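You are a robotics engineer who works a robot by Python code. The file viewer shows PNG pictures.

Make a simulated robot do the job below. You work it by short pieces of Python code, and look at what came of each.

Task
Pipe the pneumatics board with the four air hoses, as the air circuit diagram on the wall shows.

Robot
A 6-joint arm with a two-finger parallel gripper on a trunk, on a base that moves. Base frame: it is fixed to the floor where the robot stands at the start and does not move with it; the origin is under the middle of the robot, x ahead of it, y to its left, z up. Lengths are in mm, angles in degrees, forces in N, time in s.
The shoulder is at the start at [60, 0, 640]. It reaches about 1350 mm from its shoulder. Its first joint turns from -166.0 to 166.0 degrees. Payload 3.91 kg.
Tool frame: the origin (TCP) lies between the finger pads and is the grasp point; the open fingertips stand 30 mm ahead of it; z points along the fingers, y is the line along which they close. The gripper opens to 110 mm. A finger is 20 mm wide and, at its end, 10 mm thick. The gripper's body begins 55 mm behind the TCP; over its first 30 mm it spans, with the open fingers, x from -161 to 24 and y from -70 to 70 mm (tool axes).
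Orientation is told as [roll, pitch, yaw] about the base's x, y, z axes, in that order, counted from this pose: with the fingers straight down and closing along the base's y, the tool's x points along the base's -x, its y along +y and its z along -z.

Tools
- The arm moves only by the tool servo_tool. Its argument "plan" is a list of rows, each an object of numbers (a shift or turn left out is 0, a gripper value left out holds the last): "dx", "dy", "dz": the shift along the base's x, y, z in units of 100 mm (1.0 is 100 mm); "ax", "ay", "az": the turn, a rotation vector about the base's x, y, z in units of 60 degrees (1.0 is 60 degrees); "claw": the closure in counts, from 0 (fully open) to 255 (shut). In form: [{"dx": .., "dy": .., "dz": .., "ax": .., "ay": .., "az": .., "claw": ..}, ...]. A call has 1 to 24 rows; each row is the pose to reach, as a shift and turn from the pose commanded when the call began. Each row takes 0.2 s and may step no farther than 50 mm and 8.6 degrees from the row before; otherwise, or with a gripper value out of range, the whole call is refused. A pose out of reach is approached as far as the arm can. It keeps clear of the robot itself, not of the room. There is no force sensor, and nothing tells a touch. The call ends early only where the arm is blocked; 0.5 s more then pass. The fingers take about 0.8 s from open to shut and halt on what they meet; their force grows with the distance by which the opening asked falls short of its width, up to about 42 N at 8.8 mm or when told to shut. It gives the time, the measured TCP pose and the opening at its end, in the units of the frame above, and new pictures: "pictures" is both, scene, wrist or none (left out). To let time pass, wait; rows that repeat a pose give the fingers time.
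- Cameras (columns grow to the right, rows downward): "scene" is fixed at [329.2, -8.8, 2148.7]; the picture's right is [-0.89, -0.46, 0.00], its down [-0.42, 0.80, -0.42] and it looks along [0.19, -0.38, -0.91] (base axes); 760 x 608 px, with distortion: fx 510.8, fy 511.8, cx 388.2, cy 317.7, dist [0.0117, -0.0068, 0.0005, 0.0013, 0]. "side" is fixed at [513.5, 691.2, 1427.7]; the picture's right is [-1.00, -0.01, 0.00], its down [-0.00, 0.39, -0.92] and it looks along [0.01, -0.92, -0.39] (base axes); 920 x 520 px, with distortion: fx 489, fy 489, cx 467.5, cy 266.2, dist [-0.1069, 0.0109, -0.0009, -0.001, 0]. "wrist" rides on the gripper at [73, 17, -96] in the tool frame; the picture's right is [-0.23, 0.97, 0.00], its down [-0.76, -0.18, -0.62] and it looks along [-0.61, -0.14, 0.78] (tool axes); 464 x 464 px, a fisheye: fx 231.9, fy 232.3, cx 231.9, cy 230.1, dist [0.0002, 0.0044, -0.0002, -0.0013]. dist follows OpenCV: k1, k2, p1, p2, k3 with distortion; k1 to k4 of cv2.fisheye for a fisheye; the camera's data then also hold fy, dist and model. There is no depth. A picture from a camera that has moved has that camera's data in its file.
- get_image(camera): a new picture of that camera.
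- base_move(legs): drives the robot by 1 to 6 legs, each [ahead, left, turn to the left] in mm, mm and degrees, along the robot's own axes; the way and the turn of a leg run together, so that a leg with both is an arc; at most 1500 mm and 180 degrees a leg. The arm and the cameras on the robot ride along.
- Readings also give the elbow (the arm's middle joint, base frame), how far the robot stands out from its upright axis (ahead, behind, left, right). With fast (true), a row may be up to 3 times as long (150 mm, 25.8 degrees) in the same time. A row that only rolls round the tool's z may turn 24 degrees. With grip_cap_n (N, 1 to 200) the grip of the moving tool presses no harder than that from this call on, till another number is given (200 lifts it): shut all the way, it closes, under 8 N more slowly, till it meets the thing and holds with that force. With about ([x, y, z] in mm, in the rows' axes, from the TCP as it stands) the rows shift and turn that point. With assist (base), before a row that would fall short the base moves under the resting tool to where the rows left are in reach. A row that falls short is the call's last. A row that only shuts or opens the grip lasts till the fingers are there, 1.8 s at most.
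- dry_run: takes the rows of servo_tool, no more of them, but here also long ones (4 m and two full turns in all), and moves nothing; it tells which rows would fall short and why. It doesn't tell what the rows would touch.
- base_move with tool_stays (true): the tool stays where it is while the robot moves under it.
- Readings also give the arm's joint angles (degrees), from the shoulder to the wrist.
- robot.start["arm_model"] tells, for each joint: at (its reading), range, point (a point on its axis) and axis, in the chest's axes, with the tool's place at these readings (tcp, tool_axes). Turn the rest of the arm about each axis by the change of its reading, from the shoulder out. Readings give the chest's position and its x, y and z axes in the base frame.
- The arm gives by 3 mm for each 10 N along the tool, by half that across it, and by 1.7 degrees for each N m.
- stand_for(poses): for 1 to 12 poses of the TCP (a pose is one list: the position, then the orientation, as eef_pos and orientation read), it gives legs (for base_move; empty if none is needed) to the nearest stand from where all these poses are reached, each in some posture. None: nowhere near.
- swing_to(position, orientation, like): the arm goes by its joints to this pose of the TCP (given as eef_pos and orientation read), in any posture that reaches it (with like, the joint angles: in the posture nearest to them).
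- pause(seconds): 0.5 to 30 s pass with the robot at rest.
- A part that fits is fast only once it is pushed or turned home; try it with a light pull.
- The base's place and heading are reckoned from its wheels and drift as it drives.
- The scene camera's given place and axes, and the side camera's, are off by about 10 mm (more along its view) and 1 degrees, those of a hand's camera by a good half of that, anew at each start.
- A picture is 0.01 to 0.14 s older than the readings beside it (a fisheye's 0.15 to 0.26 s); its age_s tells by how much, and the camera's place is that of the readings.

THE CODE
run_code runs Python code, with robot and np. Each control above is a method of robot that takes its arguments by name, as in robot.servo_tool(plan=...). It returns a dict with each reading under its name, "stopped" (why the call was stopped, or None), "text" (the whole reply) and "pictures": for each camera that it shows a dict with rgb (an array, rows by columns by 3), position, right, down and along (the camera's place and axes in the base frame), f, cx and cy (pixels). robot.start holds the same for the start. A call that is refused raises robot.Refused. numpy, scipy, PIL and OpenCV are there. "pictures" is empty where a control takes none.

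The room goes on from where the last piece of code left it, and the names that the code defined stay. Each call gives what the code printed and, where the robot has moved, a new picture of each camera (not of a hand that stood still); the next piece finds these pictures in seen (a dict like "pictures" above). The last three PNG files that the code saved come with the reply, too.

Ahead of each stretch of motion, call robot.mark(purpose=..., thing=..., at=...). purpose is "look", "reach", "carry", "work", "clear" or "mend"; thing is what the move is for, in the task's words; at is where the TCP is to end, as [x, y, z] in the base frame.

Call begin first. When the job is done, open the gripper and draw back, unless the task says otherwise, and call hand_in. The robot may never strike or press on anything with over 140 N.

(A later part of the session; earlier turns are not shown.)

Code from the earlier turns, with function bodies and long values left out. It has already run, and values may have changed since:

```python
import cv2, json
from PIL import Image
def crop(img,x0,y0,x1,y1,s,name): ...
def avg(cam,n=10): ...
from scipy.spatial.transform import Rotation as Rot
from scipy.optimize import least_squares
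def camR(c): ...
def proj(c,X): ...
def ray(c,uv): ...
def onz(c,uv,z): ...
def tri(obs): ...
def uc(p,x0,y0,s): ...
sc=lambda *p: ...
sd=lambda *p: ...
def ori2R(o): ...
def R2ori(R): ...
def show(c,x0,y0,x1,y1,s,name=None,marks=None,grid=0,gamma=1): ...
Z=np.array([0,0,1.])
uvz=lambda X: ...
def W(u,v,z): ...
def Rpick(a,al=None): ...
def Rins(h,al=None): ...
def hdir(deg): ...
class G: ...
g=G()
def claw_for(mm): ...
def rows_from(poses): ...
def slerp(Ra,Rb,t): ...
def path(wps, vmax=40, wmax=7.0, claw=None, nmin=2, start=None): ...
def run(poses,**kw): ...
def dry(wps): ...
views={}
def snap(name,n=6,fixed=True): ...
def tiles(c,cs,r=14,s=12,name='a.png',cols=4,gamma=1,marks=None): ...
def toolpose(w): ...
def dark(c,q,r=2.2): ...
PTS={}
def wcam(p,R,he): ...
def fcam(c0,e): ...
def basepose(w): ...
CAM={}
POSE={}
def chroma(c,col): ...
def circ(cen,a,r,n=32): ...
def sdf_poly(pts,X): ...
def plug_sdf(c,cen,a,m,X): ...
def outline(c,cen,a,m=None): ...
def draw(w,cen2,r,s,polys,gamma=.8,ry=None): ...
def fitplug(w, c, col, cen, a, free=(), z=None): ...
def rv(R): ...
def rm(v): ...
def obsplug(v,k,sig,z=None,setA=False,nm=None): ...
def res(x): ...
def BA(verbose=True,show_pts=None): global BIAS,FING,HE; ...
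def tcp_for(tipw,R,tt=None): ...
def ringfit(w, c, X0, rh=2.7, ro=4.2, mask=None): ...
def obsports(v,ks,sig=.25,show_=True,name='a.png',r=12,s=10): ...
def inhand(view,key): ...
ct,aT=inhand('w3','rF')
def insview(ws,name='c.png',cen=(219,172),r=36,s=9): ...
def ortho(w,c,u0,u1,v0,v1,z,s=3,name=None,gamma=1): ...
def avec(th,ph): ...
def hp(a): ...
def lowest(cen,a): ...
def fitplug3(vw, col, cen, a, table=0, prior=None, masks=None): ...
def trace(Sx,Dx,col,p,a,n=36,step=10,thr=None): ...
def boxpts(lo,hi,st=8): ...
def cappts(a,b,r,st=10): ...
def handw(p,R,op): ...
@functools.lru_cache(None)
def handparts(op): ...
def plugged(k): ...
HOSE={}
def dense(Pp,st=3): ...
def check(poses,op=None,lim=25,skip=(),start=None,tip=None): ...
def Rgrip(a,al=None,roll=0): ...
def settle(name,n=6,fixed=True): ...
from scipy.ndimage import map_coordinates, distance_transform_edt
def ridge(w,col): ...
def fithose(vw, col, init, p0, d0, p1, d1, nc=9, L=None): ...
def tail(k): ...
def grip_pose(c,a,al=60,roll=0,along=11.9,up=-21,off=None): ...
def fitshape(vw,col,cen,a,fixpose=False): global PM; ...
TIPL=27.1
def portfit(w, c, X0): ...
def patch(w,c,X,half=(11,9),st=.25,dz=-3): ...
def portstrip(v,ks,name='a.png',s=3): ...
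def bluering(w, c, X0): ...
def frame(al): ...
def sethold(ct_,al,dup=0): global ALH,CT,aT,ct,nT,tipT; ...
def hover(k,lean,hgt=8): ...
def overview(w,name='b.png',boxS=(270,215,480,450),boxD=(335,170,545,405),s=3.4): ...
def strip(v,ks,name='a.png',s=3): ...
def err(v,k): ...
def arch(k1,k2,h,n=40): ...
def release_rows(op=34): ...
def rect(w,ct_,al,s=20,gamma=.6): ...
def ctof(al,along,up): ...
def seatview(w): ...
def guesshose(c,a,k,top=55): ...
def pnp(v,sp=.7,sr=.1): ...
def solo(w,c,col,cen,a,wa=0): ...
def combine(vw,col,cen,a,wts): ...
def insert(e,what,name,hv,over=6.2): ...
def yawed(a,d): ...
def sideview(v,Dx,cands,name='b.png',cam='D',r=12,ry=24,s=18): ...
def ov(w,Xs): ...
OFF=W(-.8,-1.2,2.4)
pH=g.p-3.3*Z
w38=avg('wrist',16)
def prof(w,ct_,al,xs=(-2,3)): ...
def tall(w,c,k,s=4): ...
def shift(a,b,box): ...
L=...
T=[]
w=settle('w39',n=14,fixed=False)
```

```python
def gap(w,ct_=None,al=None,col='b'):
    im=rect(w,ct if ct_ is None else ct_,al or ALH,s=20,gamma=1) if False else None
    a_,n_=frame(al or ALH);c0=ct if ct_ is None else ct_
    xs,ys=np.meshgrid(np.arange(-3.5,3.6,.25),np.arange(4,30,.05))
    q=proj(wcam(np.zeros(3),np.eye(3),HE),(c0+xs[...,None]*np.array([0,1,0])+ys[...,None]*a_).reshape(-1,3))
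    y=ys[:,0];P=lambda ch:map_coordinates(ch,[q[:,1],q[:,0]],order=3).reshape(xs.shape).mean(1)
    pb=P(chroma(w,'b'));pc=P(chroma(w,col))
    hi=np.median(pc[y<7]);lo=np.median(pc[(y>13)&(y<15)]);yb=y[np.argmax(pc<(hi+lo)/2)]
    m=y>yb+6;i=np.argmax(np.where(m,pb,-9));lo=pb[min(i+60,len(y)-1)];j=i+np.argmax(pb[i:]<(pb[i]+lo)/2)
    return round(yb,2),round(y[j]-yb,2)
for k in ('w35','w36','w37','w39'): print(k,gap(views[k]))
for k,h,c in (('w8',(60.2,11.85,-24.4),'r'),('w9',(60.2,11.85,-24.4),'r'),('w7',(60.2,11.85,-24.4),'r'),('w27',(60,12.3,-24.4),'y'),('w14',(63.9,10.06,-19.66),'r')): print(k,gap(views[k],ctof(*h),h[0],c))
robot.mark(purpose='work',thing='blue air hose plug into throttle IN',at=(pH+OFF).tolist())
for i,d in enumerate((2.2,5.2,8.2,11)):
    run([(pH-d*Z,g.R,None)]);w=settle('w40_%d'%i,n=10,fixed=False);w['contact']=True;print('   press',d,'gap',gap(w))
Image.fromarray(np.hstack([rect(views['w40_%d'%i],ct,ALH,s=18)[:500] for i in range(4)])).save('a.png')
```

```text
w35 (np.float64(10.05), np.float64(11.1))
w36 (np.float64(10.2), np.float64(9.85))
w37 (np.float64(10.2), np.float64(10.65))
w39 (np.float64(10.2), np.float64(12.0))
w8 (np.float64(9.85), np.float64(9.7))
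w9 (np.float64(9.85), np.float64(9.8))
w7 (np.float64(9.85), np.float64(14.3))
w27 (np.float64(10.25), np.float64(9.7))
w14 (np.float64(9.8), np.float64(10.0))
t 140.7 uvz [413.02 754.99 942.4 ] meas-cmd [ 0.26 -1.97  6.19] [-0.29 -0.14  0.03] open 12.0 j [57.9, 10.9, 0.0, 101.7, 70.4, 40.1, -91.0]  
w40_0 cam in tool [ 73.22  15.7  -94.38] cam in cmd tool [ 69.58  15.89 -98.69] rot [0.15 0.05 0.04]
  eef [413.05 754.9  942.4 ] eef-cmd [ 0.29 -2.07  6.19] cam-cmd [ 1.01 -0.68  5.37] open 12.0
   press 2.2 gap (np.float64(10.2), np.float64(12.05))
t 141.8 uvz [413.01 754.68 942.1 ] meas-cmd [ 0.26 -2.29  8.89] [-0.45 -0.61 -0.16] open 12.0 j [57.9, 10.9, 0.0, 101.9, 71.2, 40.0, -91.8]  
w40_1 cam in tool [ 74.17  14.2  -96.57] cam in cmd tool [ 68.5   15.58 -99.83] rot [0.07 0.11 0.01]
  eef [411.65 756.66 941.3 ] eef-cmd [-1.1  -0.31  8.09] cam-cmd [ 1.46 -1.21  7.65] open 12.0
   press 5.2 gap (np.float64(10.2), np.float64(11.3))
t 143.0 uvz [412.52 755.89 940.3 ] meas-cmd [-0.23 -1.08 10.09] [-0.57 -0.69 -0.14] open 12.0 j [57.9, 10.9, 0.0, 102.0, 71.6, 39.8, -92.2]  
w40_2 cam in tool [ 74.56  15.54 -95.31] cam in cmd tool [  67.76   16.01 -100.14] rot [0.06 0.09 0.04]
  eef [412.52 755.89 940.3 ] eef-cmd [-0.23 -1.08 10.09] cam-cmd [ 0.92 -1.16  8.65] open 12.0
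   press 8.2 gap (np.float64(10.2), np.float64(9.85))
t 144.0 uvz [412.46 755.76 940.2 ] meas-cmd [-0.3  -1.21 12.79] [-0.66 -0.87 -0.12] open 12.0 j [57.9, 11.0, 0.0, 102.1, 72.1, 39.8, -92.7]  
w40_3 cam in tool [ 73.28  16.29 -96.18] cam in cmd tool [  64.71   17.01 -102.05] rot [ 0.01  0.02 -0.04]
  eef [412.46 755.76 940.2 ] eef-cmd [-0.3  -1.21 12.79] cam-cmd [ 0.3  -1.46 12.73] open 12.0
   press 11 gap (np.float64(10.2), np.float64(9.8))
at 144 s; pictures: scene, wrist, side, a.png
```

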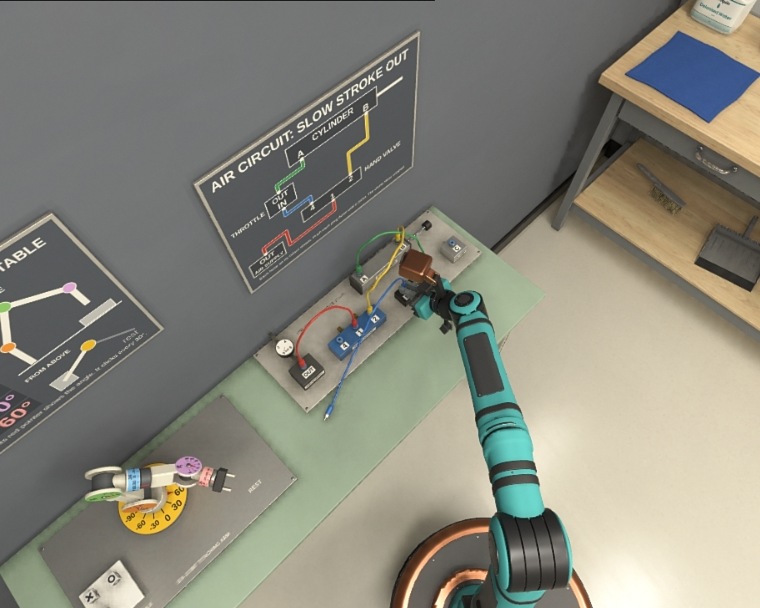

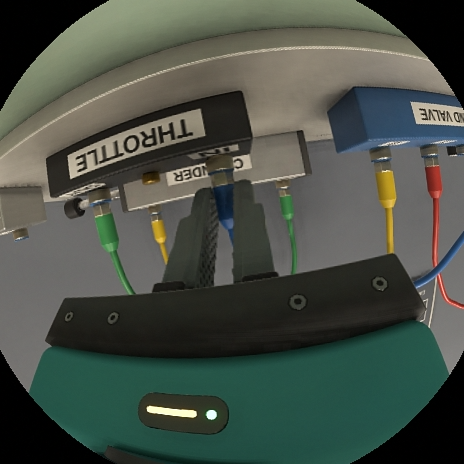

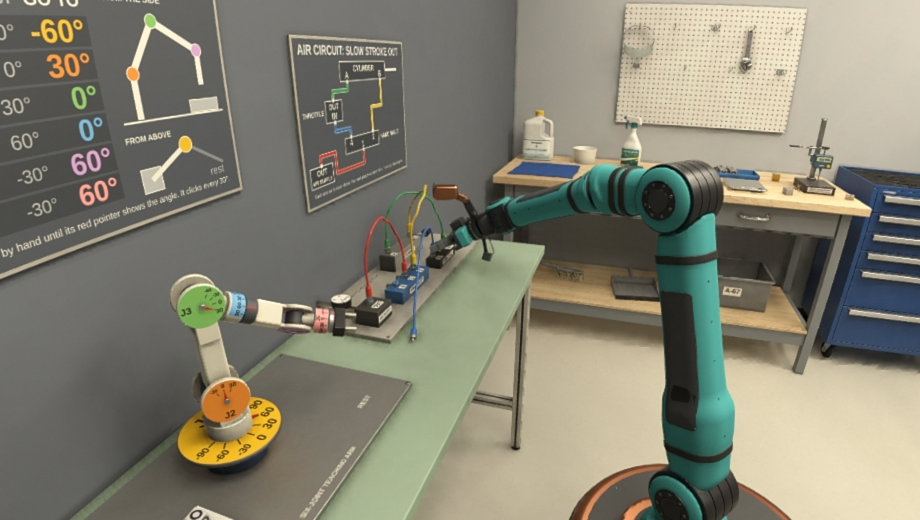

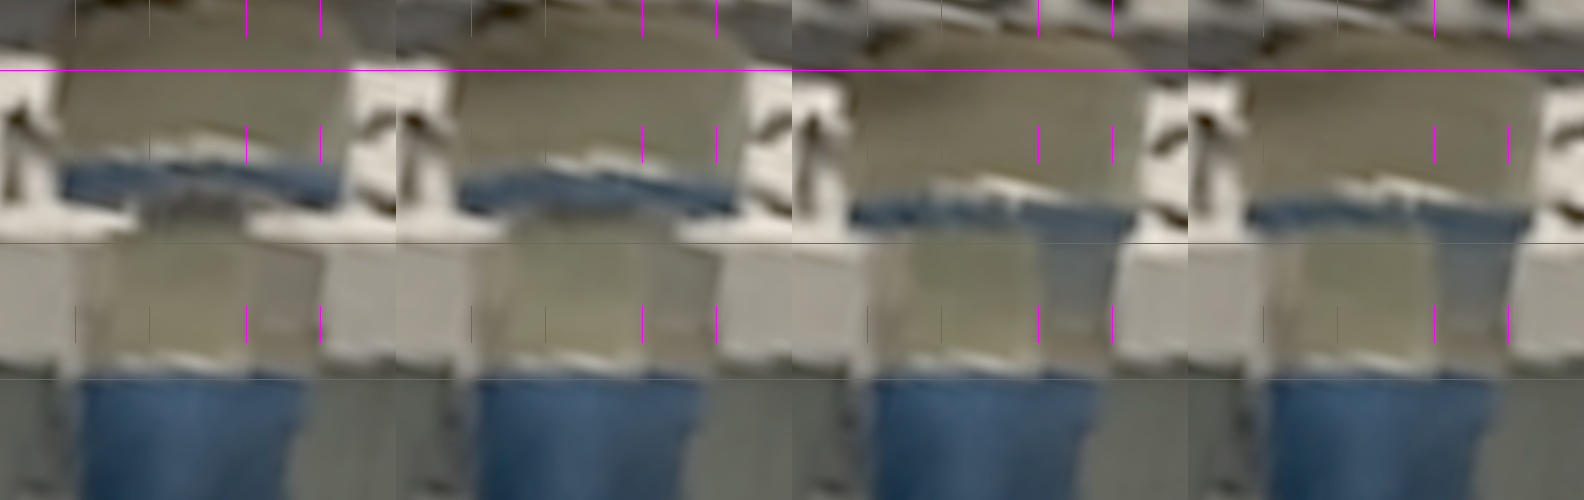

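```python
for i,d in enumerate((2.0,4.9)):
    run(([(pH-3*Z,g.R,None)] if i==0 else [])+[(pH+d*Z,g.R,None)]);w=settle('w41_%d'%i,n=10,fixed=False);w['contact']=True;print('   pull',d,'gap',gap(w))
Image.fromarray(np.hstack([rect(views[k],ct,ALH,s=18)[:500] for k in ('w40_3','w41_0','w41_1','w39')])).save('a.png')
```

```text
t 145.2 uvz [413.01 756.67 940.1 ] meas-cmd [ 0.26 -0.3  -0.31] [-0.01  0.62 -0.1 ] open 12.0 j [57.8, 10.9, 0.0, 101.4, 68.8, 40.0, -89.5]  
w41_0 cam in tool [ 73.1   16.4  -97.19] cam in cmd tool [ 72.48  16.53 -97.91] rot [-0.11 -0.   -0.08]
  eef [412.98 756.76 940.1 ] eef-cmd [ 0.23 -0.2  -0.31] cam-cmd [ 1.   -1.26  0.27] open 12.0
   pull 2.0 gap (np.float64(10.2), np.float64(10.05))
t 146.5 uvz [412.55 757.15 942.4 ] meas-cmd [-0.21  0.18 -0.91] [ 0.01  0.92 -0.09] open 12.0 j [57.7, 10.8, 0.0, 101.3, 68.1, 40.1, -88.9]  
w41_1 cam in tool [ 73.46  17.53 -97.36] cam in cmd tool [ 72.48  17.86 -97.92] rot [-0.12  0.08 -0.1 ]
  eef [412.55 757.15 942.6 ] eef-cmd [-0.21  0.18 -0.71] cam-cmd [-0.5  -1.3  -0.18] open 12.0
   pull 4.9 gap (np.float64(10.25), np.float64(11.7))
at 147 s; pictures: scene, wrist, side, a.png
```

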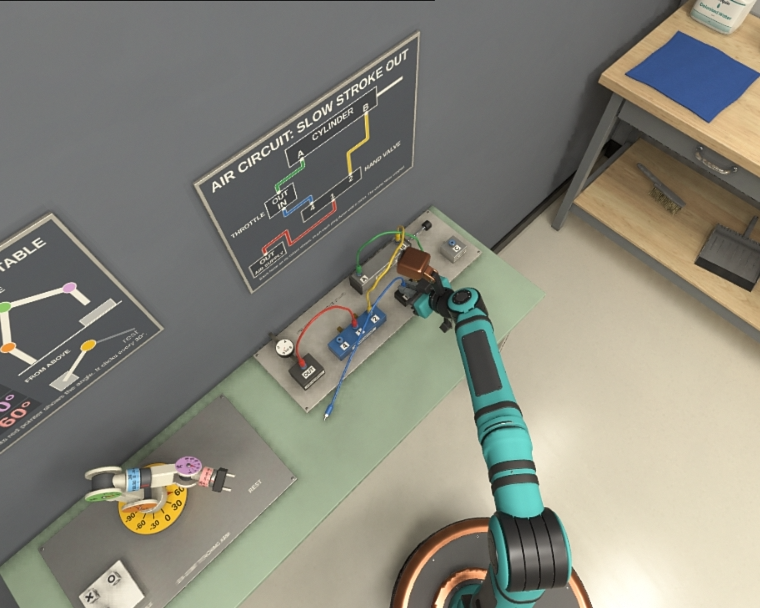

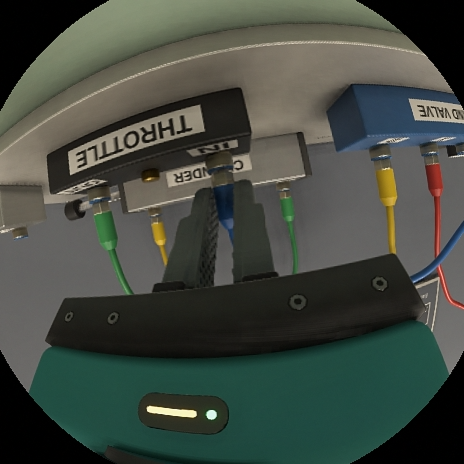

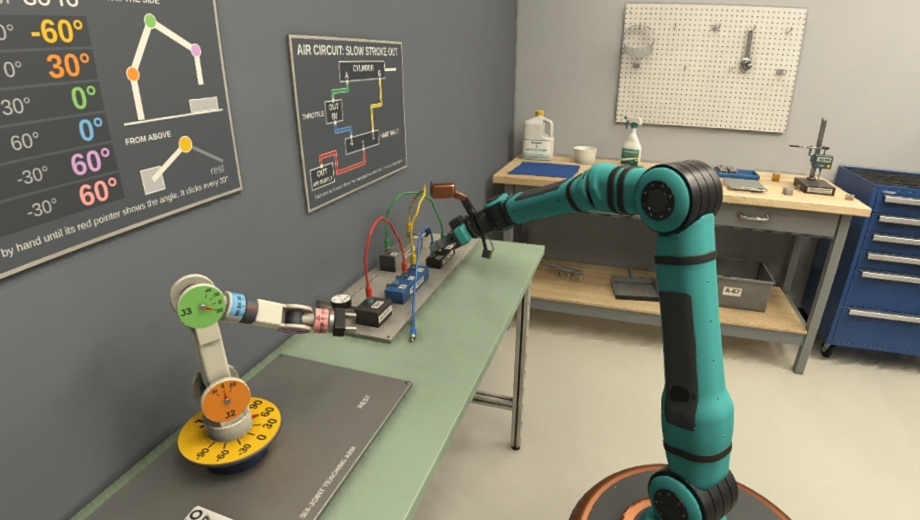

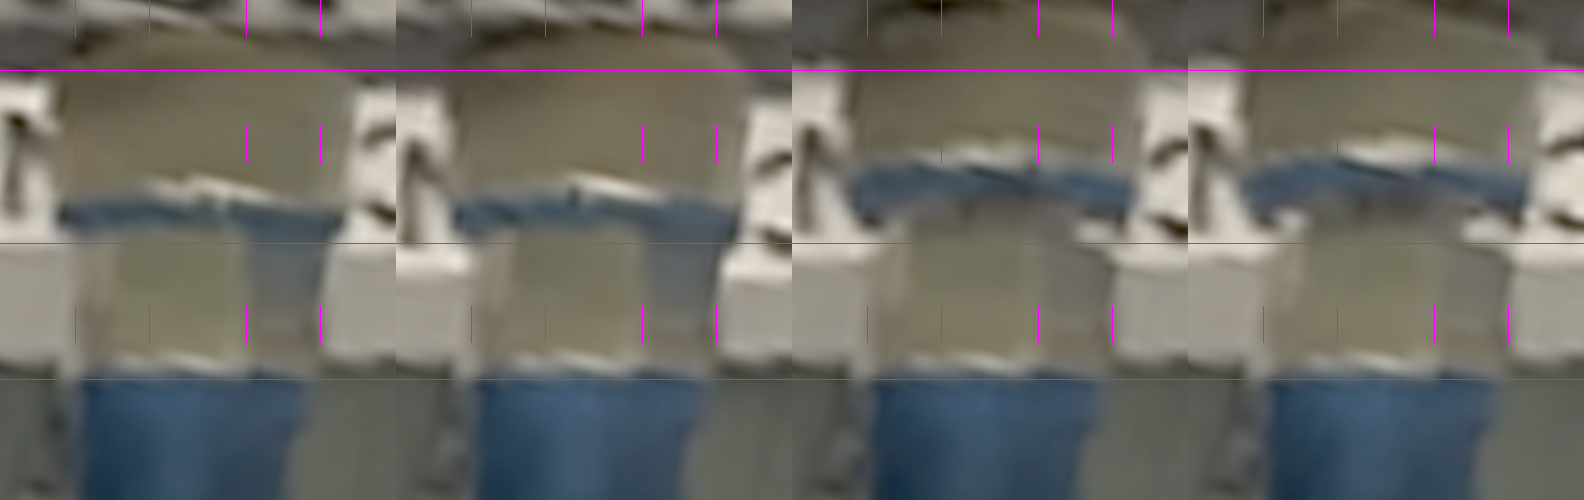

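```python
plugged('tin')
tp,r1=tri([(CAM['S'],uc((270,495),305,385,14)),(CAM['D'],uc((945-630,497),390,305,14))]);tl,r2=tri([(CAM['S'],uc((373,268),305,385,14)),(CAM['D'],uc((960-630,312),390,305,14))])
a=(tp-tl)/np.linalg.norm(tp-tl);print(uvz(tp),uvz(tl),hp(a),np.linalg.norm(tp-tl),r1,r2)
S2=avg('scene',10);D2=avg('side',10)
cN,aN=fitplug3([(S2,CAM['S'],1),(D2,CAM['D'],1)],'b',tp-a*TIPL,a,table=.5)
Image.fromarray(np.hstack([draw(w_,proj(CAM[k],cN)[0],r,s,outline(CAM[k],cN,aN)) for w_,k,r,s in((S2,'S',15,16),(D2,'D',15,16))])).save('a.png')
init=np.array([tail('tin'),tail('tin')+W(-10,-3,45),W(340,765,1000),W(230,735,950),W(120,700,890),cN-aN*17])
HOSE['blue']=fithose([(S2,CAM['S']),(D2,CAM['D'])],'b',init,tail('tin'),Z,cN-aN*17,-aN,L=433)
print(np.array([uvz(x) for x in HOSE['blue'][::8]]).round())
ov(dict(S=S2,D=D2),[HOSE['blue']])
R0=g.R.copy();pN=pH-1.5*Z;sh=PTS['tout']-PTS['tin']+.7*Z;pO=pH+sh
rel=[(pN,R0,claw_for(32)),(pN,R0,None)]
ps=path([(pN-R0[:,2]*32,R0),(pN+sh*.5-R0[:,2]*44,R0),(pO-R0[:,2]*32,R0),(pO-.7*Z,R0)],start=(pN,R0),vmax=24)
check(rel+ps,lim=30);print([uvz(p).round().tolist() for p,_,_ in ps])
```

```text
[ 19.03 674.19 865.32] [ 59.53 689.33 873.7 ] (-159.5, 11.0) 44.042508336195375 [array([-0.15, -0.09]), array([0.2 , 0.04])] [array([0., 0.]), array([-0.01, -0.  ])]
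plug [ 45.83 683.   876.46] heading,pitch (-160.4, 32.4) lowest 860.7 rms 0.152
b length 435.0 top [ 339.46  774.44 1004.63]
[[ 411.  780.  944.]
 [ 398.  782.  985.]
 [ 364.  778. 1003.]
 [ 325.  772. 1004.]
 [ 290.  766.  992.]
 [ 261.  761.  964.]
 [ 233.  754.  940.]
 [ 203.  743.  934.]
 [ 170.  731.  926.]
 [ 137.  720.  907.]
 [ 100.  706.  894.]
 [  63.  689.  888.]]
rows 10 near: [((8.2, 2), ('finger', 'plug_tin')), ((8.3, 8), ('finger', 'plug_tout')), ((9.5, 0), ('finger', 'p_tin')), ((10.3, 9), ('finger', 'p_tout')), ((13.4, 0), ('finger', 'blue')), ((14.0, 8), ('finger', 'green')), ((14.8, 1), ('finger', 'throttle')), ((28.2, 1), ('orange', 'yellow'))]
[[413.0, 746.0, 943.0], [416.0, 727.0, 954.0], [438.0, 721.0, 958.0], [460.0, 719.0, 959.0], [482.0, 721.0, 958.0], [503.0, 729.0, 955.0], [502.0, 748.0, 944.0], [501.0, 757.0, 938.0]]
at 147 s; pictures: a.png, b.png
```

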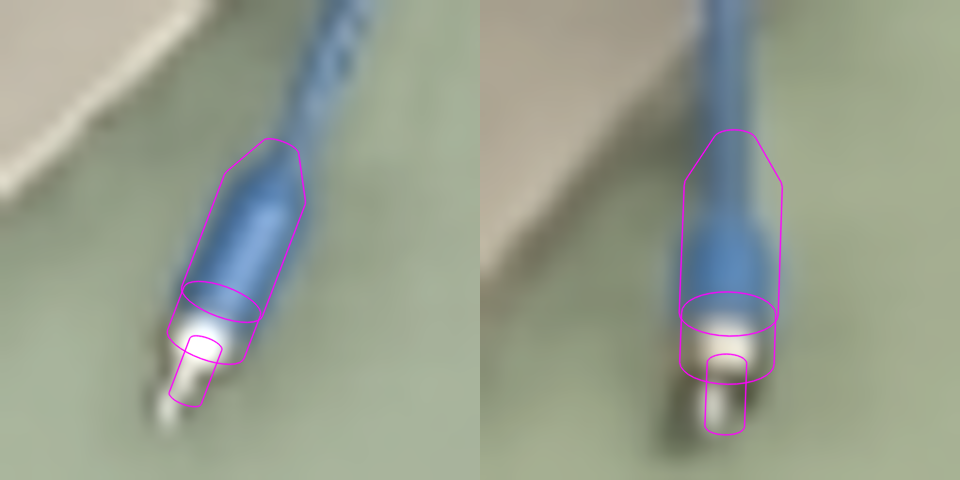

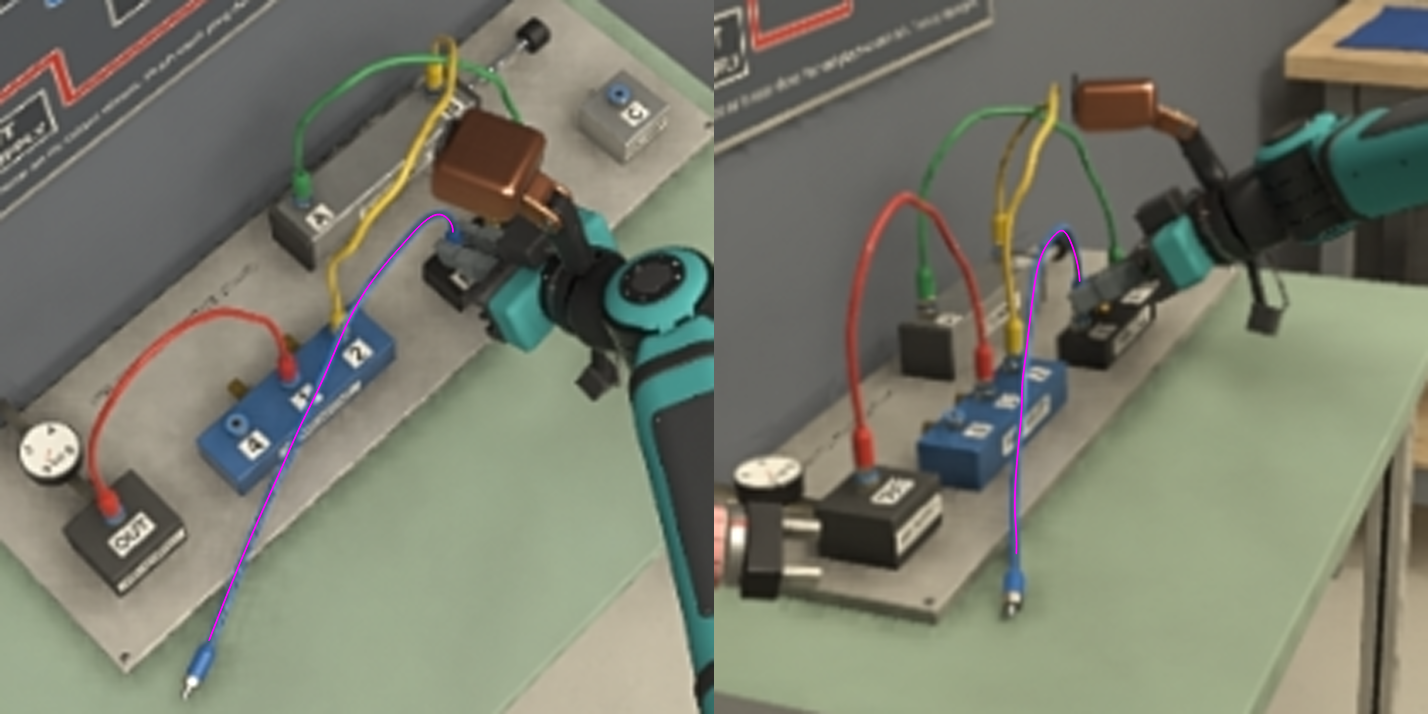

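```python
robot.mark(purpose='work',thing='blue air hose plug into throttle IN',at=(pH+OFF).tolist())
run([(pH-1*Z,R0,None),(pH-6*Z,R0,None),(pH-9*Z,R0,None),(pH-9*Z,R0,None)])
robot.mark(purpose='clear',thing='blue air hose plug in throttle IN',at=ps[1][0].tolist())
run([(pN,R0,None)]+rel+ps[:2])
robot.mark(purpose='reach',thing='green air hose plug in throttle OUT',at=ps[-1][0].tolist())
run(ps[2:])
w=settle('w42',n=12);w['contact']=True
Image.fromarray(np.hstack([tall(w,CAM['w42'],k) for k in ('tout','tin','v2','C')])).save('b.png')
Image.fromarray(np.hstack([rect(views['w40_2'],ct,ALH,s=18),rect(w,ct,ALH,s=18)])).save('a.png');print(gap(w,col='g'))
```

```text
t 147.9 uvz [412.48 755.35 939.9 ] meas-cmd [-0.27 -1.62 10.49] [ -7.82 -60.43 -12.12] open 12.0 j [57.8, 10.9, 0.0, 102.1, 71.6, 39.5, -92.4]  
t 149.6 uvz [415.77 727.56 957.5 ] meas-cmd [-0.63  0.26  3.37] [ -7.15 -59.8  -12.16] open 32.0 j [59.7, 8.7, 0.0, 102.7, 68.8, 42.1, -90.0]  
t 151.4 uvz [500.07 757.52 942.5 ] meas-cmd [-0.75  0.51  4.25] [ -7.21 -59.59 -12.09] open 32.0 j [63.0, 16.4, 0.0, 94.1, 67.9, 45.3, -90.4]  
w42 cam in tool [ -45.75   -0.42 -113.33] cam in cmd tool [ 71.4   17.39 -97.96] rot [  7.06 -59.69  12.15]
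  eef [500.71 756.47 940.8 ] eef-cmd [-0.11 -0.54  2.55] cam-cmd [-0.38 -0.95  2.53] open 32.0
(np.float64(10.05), np.float64(10.85))
at 152 s; pictures: scene, wrist, side, b.png, a.png
```

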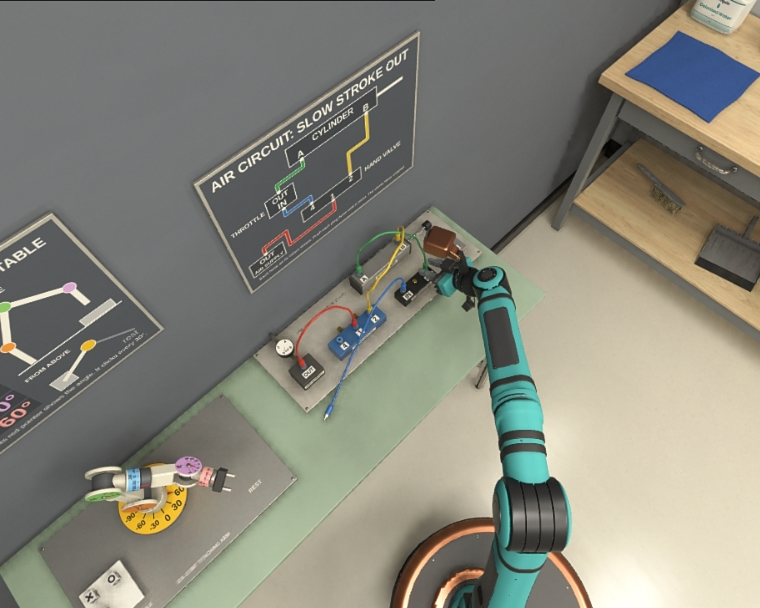

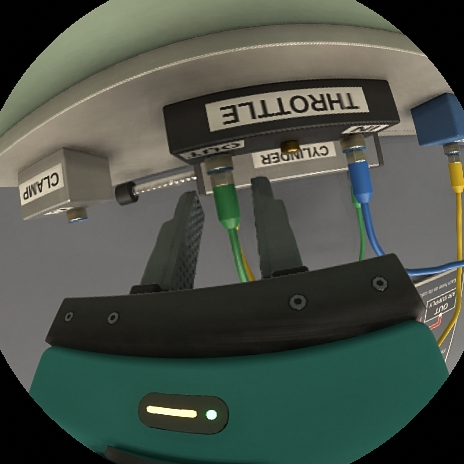

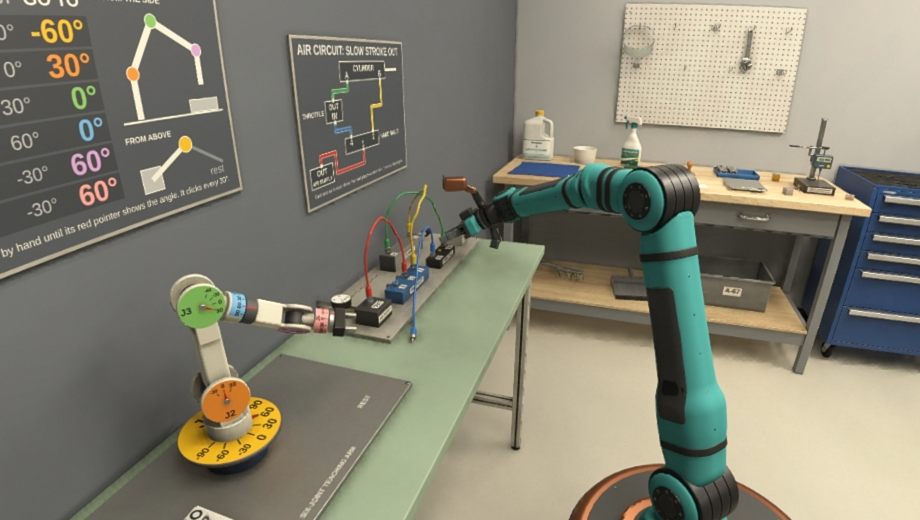

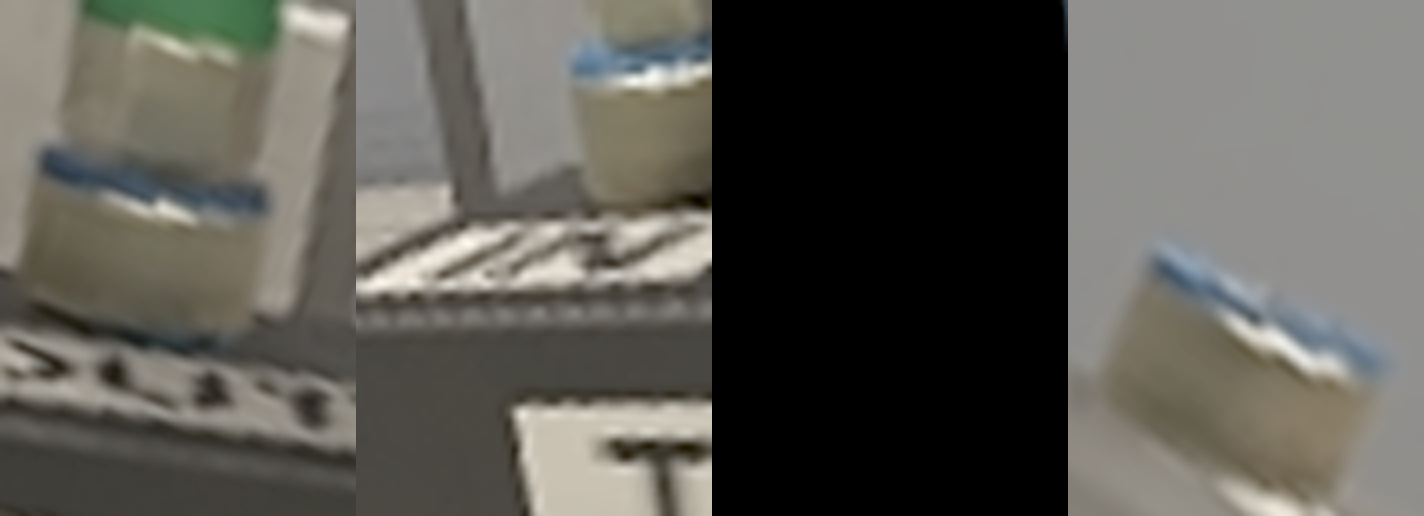

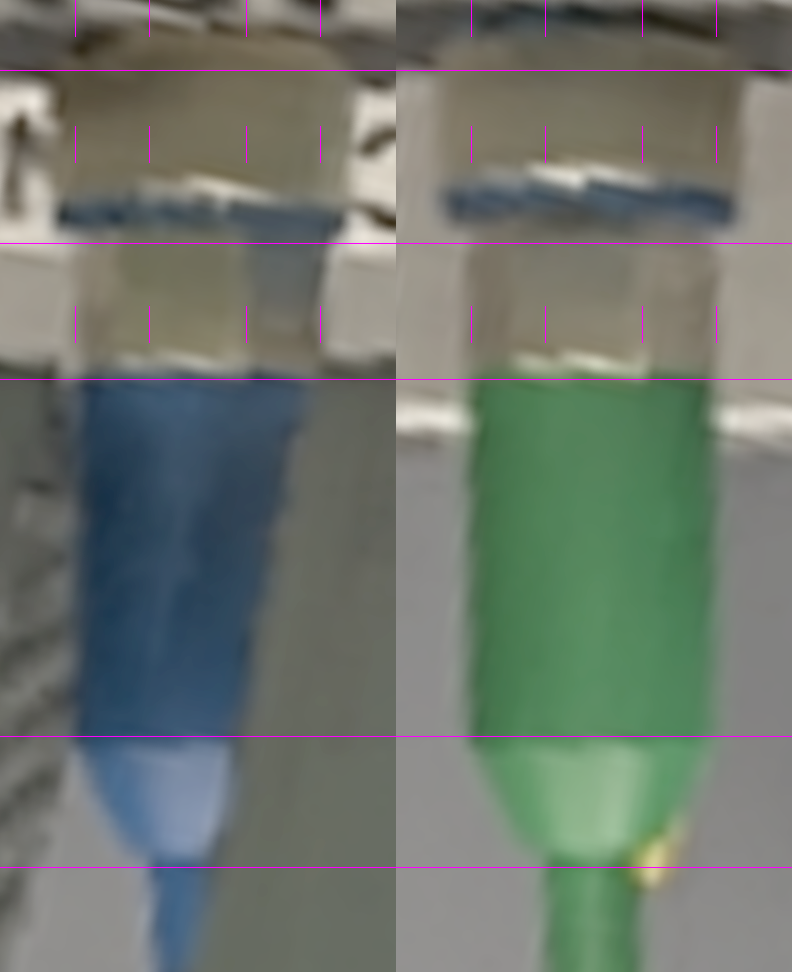

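```python
Rh=R0.copy(); R0=np.diag([-1.,1,-1])
print(Rot.from_matrix(ori2R(g.last['orientation'])@g.R.T).as_rotvec(degrees=True))
w=snap('w42',12);pt,Rt=toolpose(w);w['pt']=(w['p']*.85+pt*.15);w['Rt']=slerp(w['R'],Rt,.5);CAM['w42']=wcam(w['pt'],w['Rt'],HE);POSE['w42']=(w['pt'],w['Rt']);w['contact']=True
Image.fromarray(np.hstack([tall(w,CAM['w42'],k) for k in ('tout','tin','v2','C')])).save('b.png')
pG=g.p.copy()
robot.mark(purpose='work',thing='green air hose plug into throttle OUT',at=(pG+OFF-Z).tolist())
run([(pG,Rh,255)])
if 10<g.last['opening']<15:
    run([(pG-3.5*Z,Rh,None),(pG-7*Z,Rh,None),(pG-9.3*Z,Rh,None)])
    w=settle('w43',n=10,fixed=False);w['contact']=True;print('gap',gap(w,col='g'))
    Image.fromarray(np.hstack([rect(views[k],ct,ALH,s=18)[:500] for k in ('w40_2','w42','w43')])).save('a.png')
```

```text
[-0.19  0.05 -0.09]
w42 cam in tool [ 73.3   17.11 -96.28] cam in cmd tool [ 71.4   17.39 -97.96] rot [ 0.03  0.02 -0.04]
t 152.5 uvz [500.87 756.63 941.  ] meas-cmd [ 0.05 -0.39  2.75] [-0.12  0.13 -0.1 ] open 12.2 j [63.0, 16.4, 0.0, 94.0, 67.7, 45.3, -90.2]  
t 153.4 uvz [501.28 756.65 940.6 ] meas-cmd [ 0.47 -0.36 11.65] [-0.77 -1.15 -0.21] open 12.3 j [63.1, 16.4, 0.0, 94.7, 70.2, 44.8, -92.6]  
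w43 cam in tool [ 72.36  16.23 -95.57] cam in cmd tool [  64.73   16.01 -100.01] rot [0.03 0.06 0.05]
  eef [501.41 756.58 940.6 ] eef-cmd [ 0.59 -0.43 11.65] cam-cmd [ 1.02  0.3  12.2 ] open 12.3
gap (np.float64(10.25), np.float64(10.1))
at 154 s; pictures: scene, wrist, side, b.png, a.png
```

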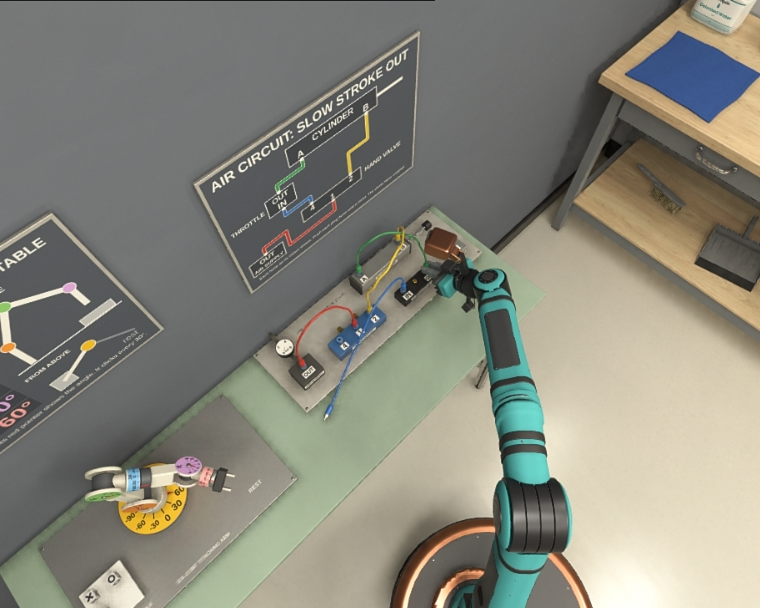

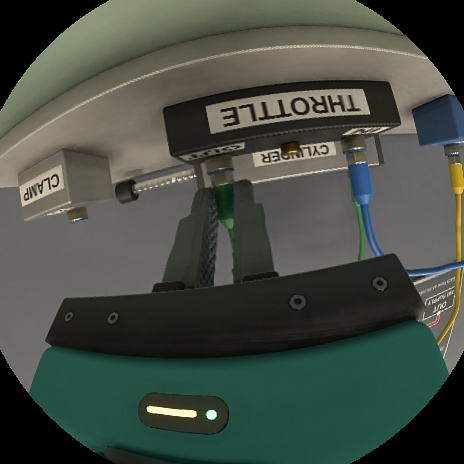

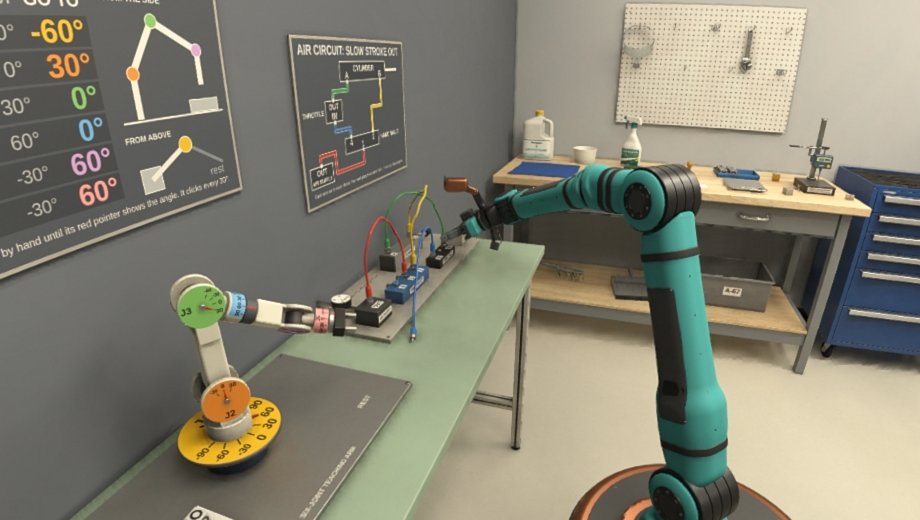

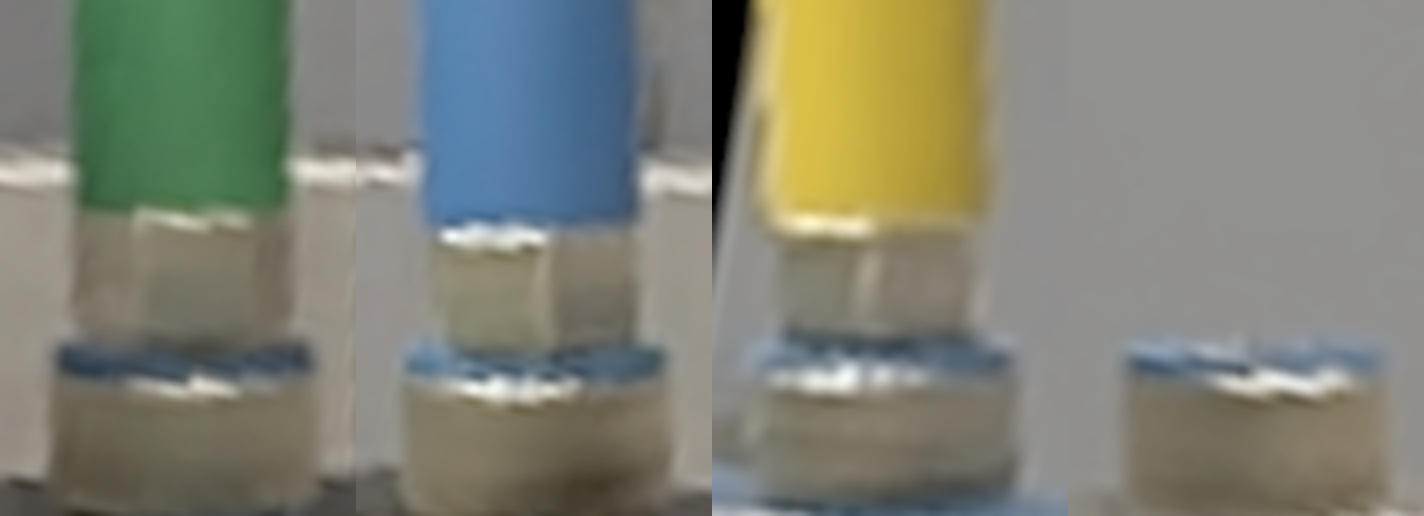

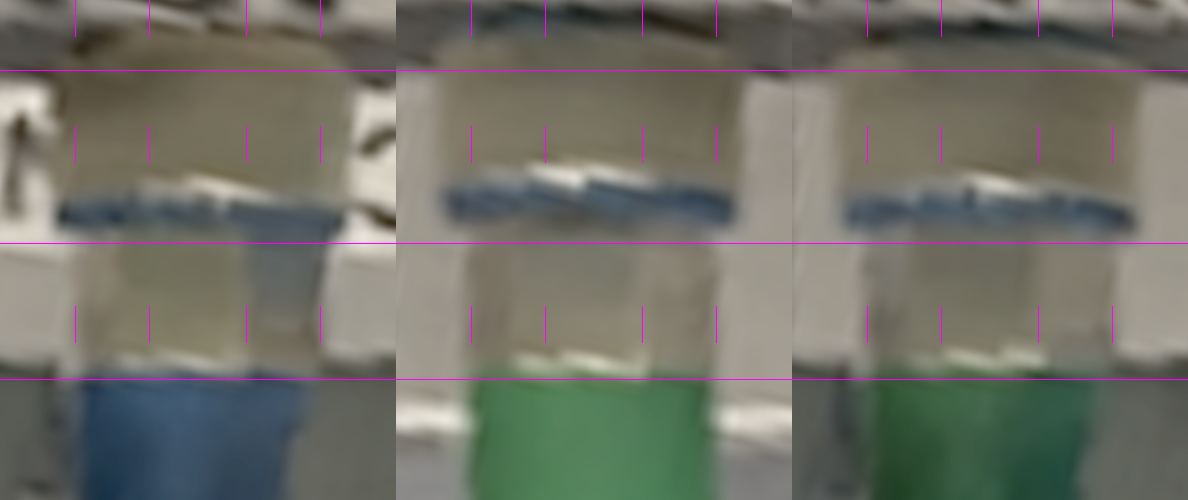

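```python
pF=pG-.85*Z
run([(pF-2*Z,Rh,None),(pF+2*Z,Rh,None),(pF+5.0*Z,Rh,None)])
w=settle('w44',n=10,fixed=False);w['contact']=True;print('gap',gap(w,col='g'))
Image.fromarray(np.hstack([rect(views[k],ct,ALH,s=18)[:500] for k in ('w42','w43','w44','w41_1')])).save('a.png')
```

```text
t 154.8 uvz [501.19 756.62 940.8 ] meas-cmd [ 0.37 -0.39 -1.6 ] [-0.03  0.32 -0.21] open 12.3 j [62.9, 16.4, 0.0, 94.0, 67.3, 45.3, -89.8]  
w44 cam in tool [ 73.08  17.78 -96.03] cam in cmd tool [ 73.89  17.5  -95.97] rot [-0.15 -0.11 -0.21]
  eef [501.03 756.78 940.9 ] eef-cmd [ 0.22 -0.23 -1.5 ] cam-cmd [-0.23 -0.35 -1.76] open 12.3
gap (np.float64(10.35), np.float64(10.15))
at 155 s; pictures: scene, wrist, side, a.png
```

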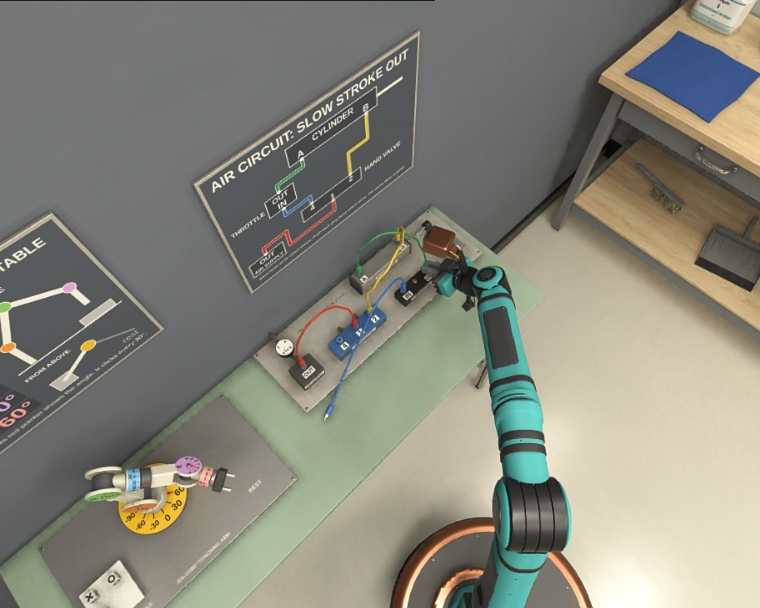

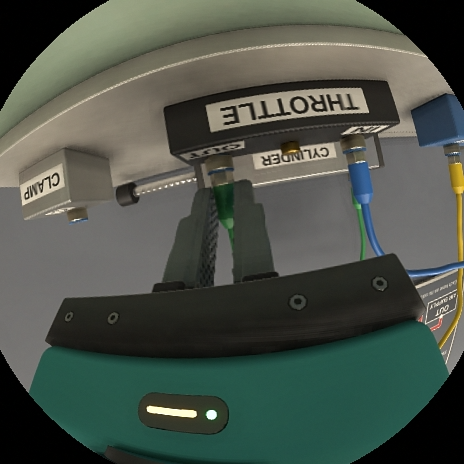

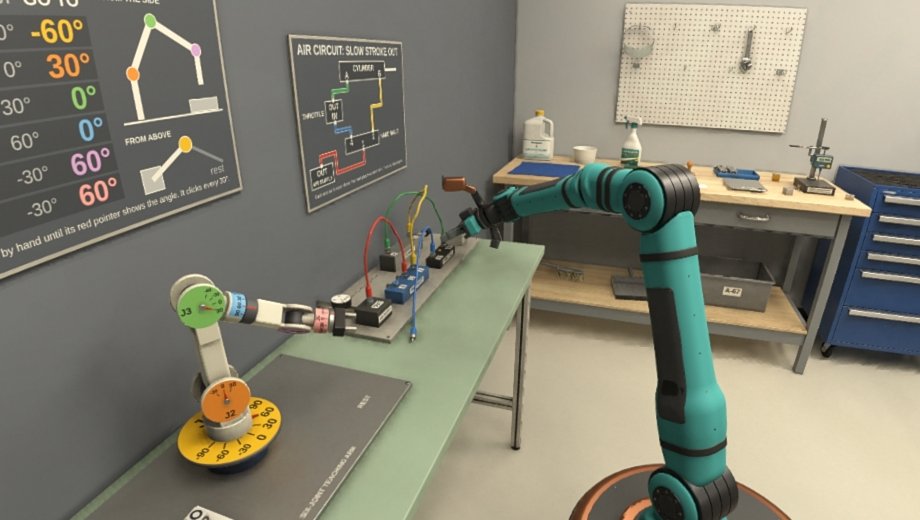

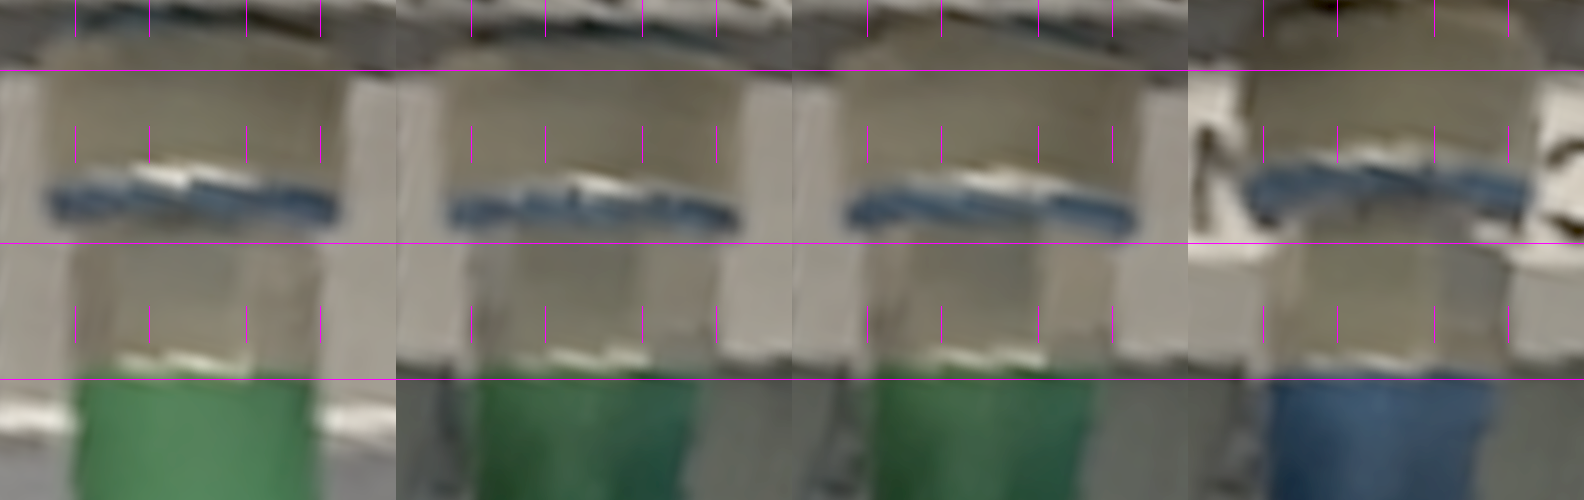

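```python
run([(pF+7.5*Z,Rh,None)])
w=settle('w45',n=10,fixed=False);w['contact']=True;print('gap',gap(w,col='g'))
Image.fromarray(np.hstack([rect(views[k],ct,ALH,s=18)[:500] for k in ('w43','w44','w45','w41_1')])).save('a.png')
```

```text
t 156.1 uvz [500.97 756.97 943.8 ] meas-cmd [ 0.16 -0.04 -1.1 ] [0.11 0.69 0.07] open 12.3 j [62.9, 16.3, 0.0, 93.7, 66.6, 45.5, -89.1]  
w45 cam in tool [ 74.02  17.48 -94.66] cam in cmd tool [ 73.25  17.66 -95.07] rot [-0.01  0.08 -0.  ]
  eef [500.91 757.16 944.6 ] eef-cmd [ 0.1   0.15 -0.3 ] cam-cmd [-0.59  0.73 -1.63] open 12.3
gap (np.float64(10.4), np.float64(13.3))
at 157 s; pictures: scene, wrist, side, a.png
```

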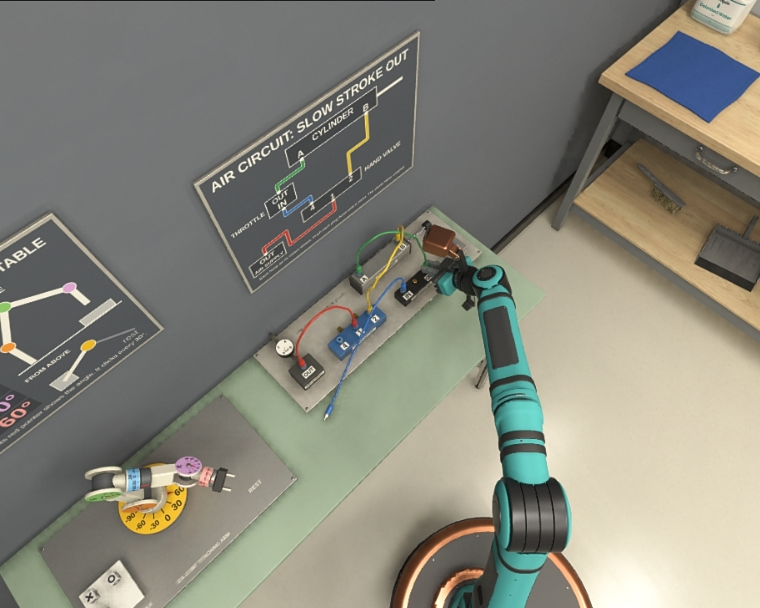

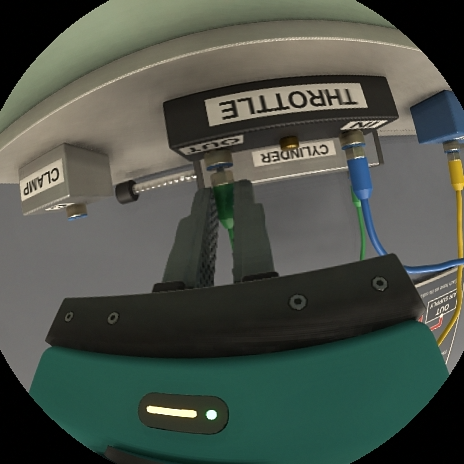

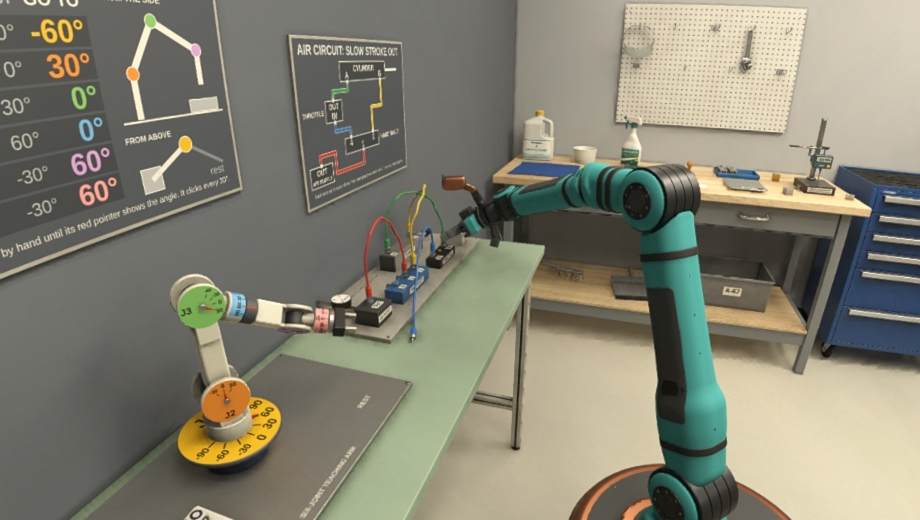

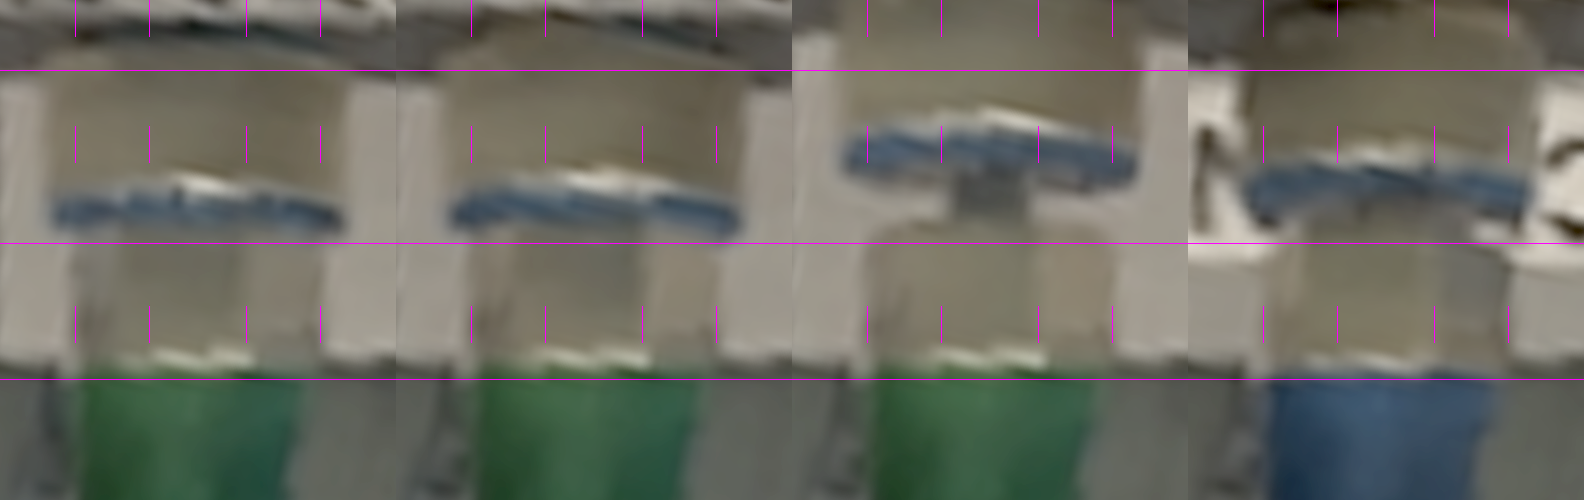

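```python
robot.mark(purpose='work',thing='green air hose plug into throttle OUT',at=(pF+OFF).tolist())
run([(pF+1*Z,Rh,None),(pF-5*Z,Rh,None),(pF-8.8*Z,Rh,None)])
w=settle('w46',n=10);w['contact']=True;print('gap',gap(w,col='g'))
Image.fromarray(np.hstack([rect(views[k],ct,ALH,s=18)[:500] for k in ('w43','w46')])).save('a.png')
S2=avg('scene',12);D2=avg('side',12)
Image.fromarray(np.hstack([show(S2,310,395,345,430,18),show(D2,396,316,431,351,18)])).save('b.png')
```

```text
t 157.7 uvz [500.21 756.42 939.3 ] meas-cmd [-0.61 -0.6  10.7 ] [-0.71 -0.86 -0.31] open 12.3 j [63.0, 16.4, 0.0, 94.7, 69.8, 44.9, -92.3]  
w46 cam in tool [ 72.41  16.09 -97.08] cam in cmd tool [  65.4    17.07 -101.46] rot [ 0.01 -0.04 -0.08]
  eef [500.24 756.32 939.3 ] eef-cmd [-0.58 -0.69 10.7 ] cam-cmd [ 0.27 -1.28 11.71] open 12.3
gap (np.float64(10.3), np.float64(10.1))
at 158 s; pictures: scene, wrist, side, a.png, b.png
```

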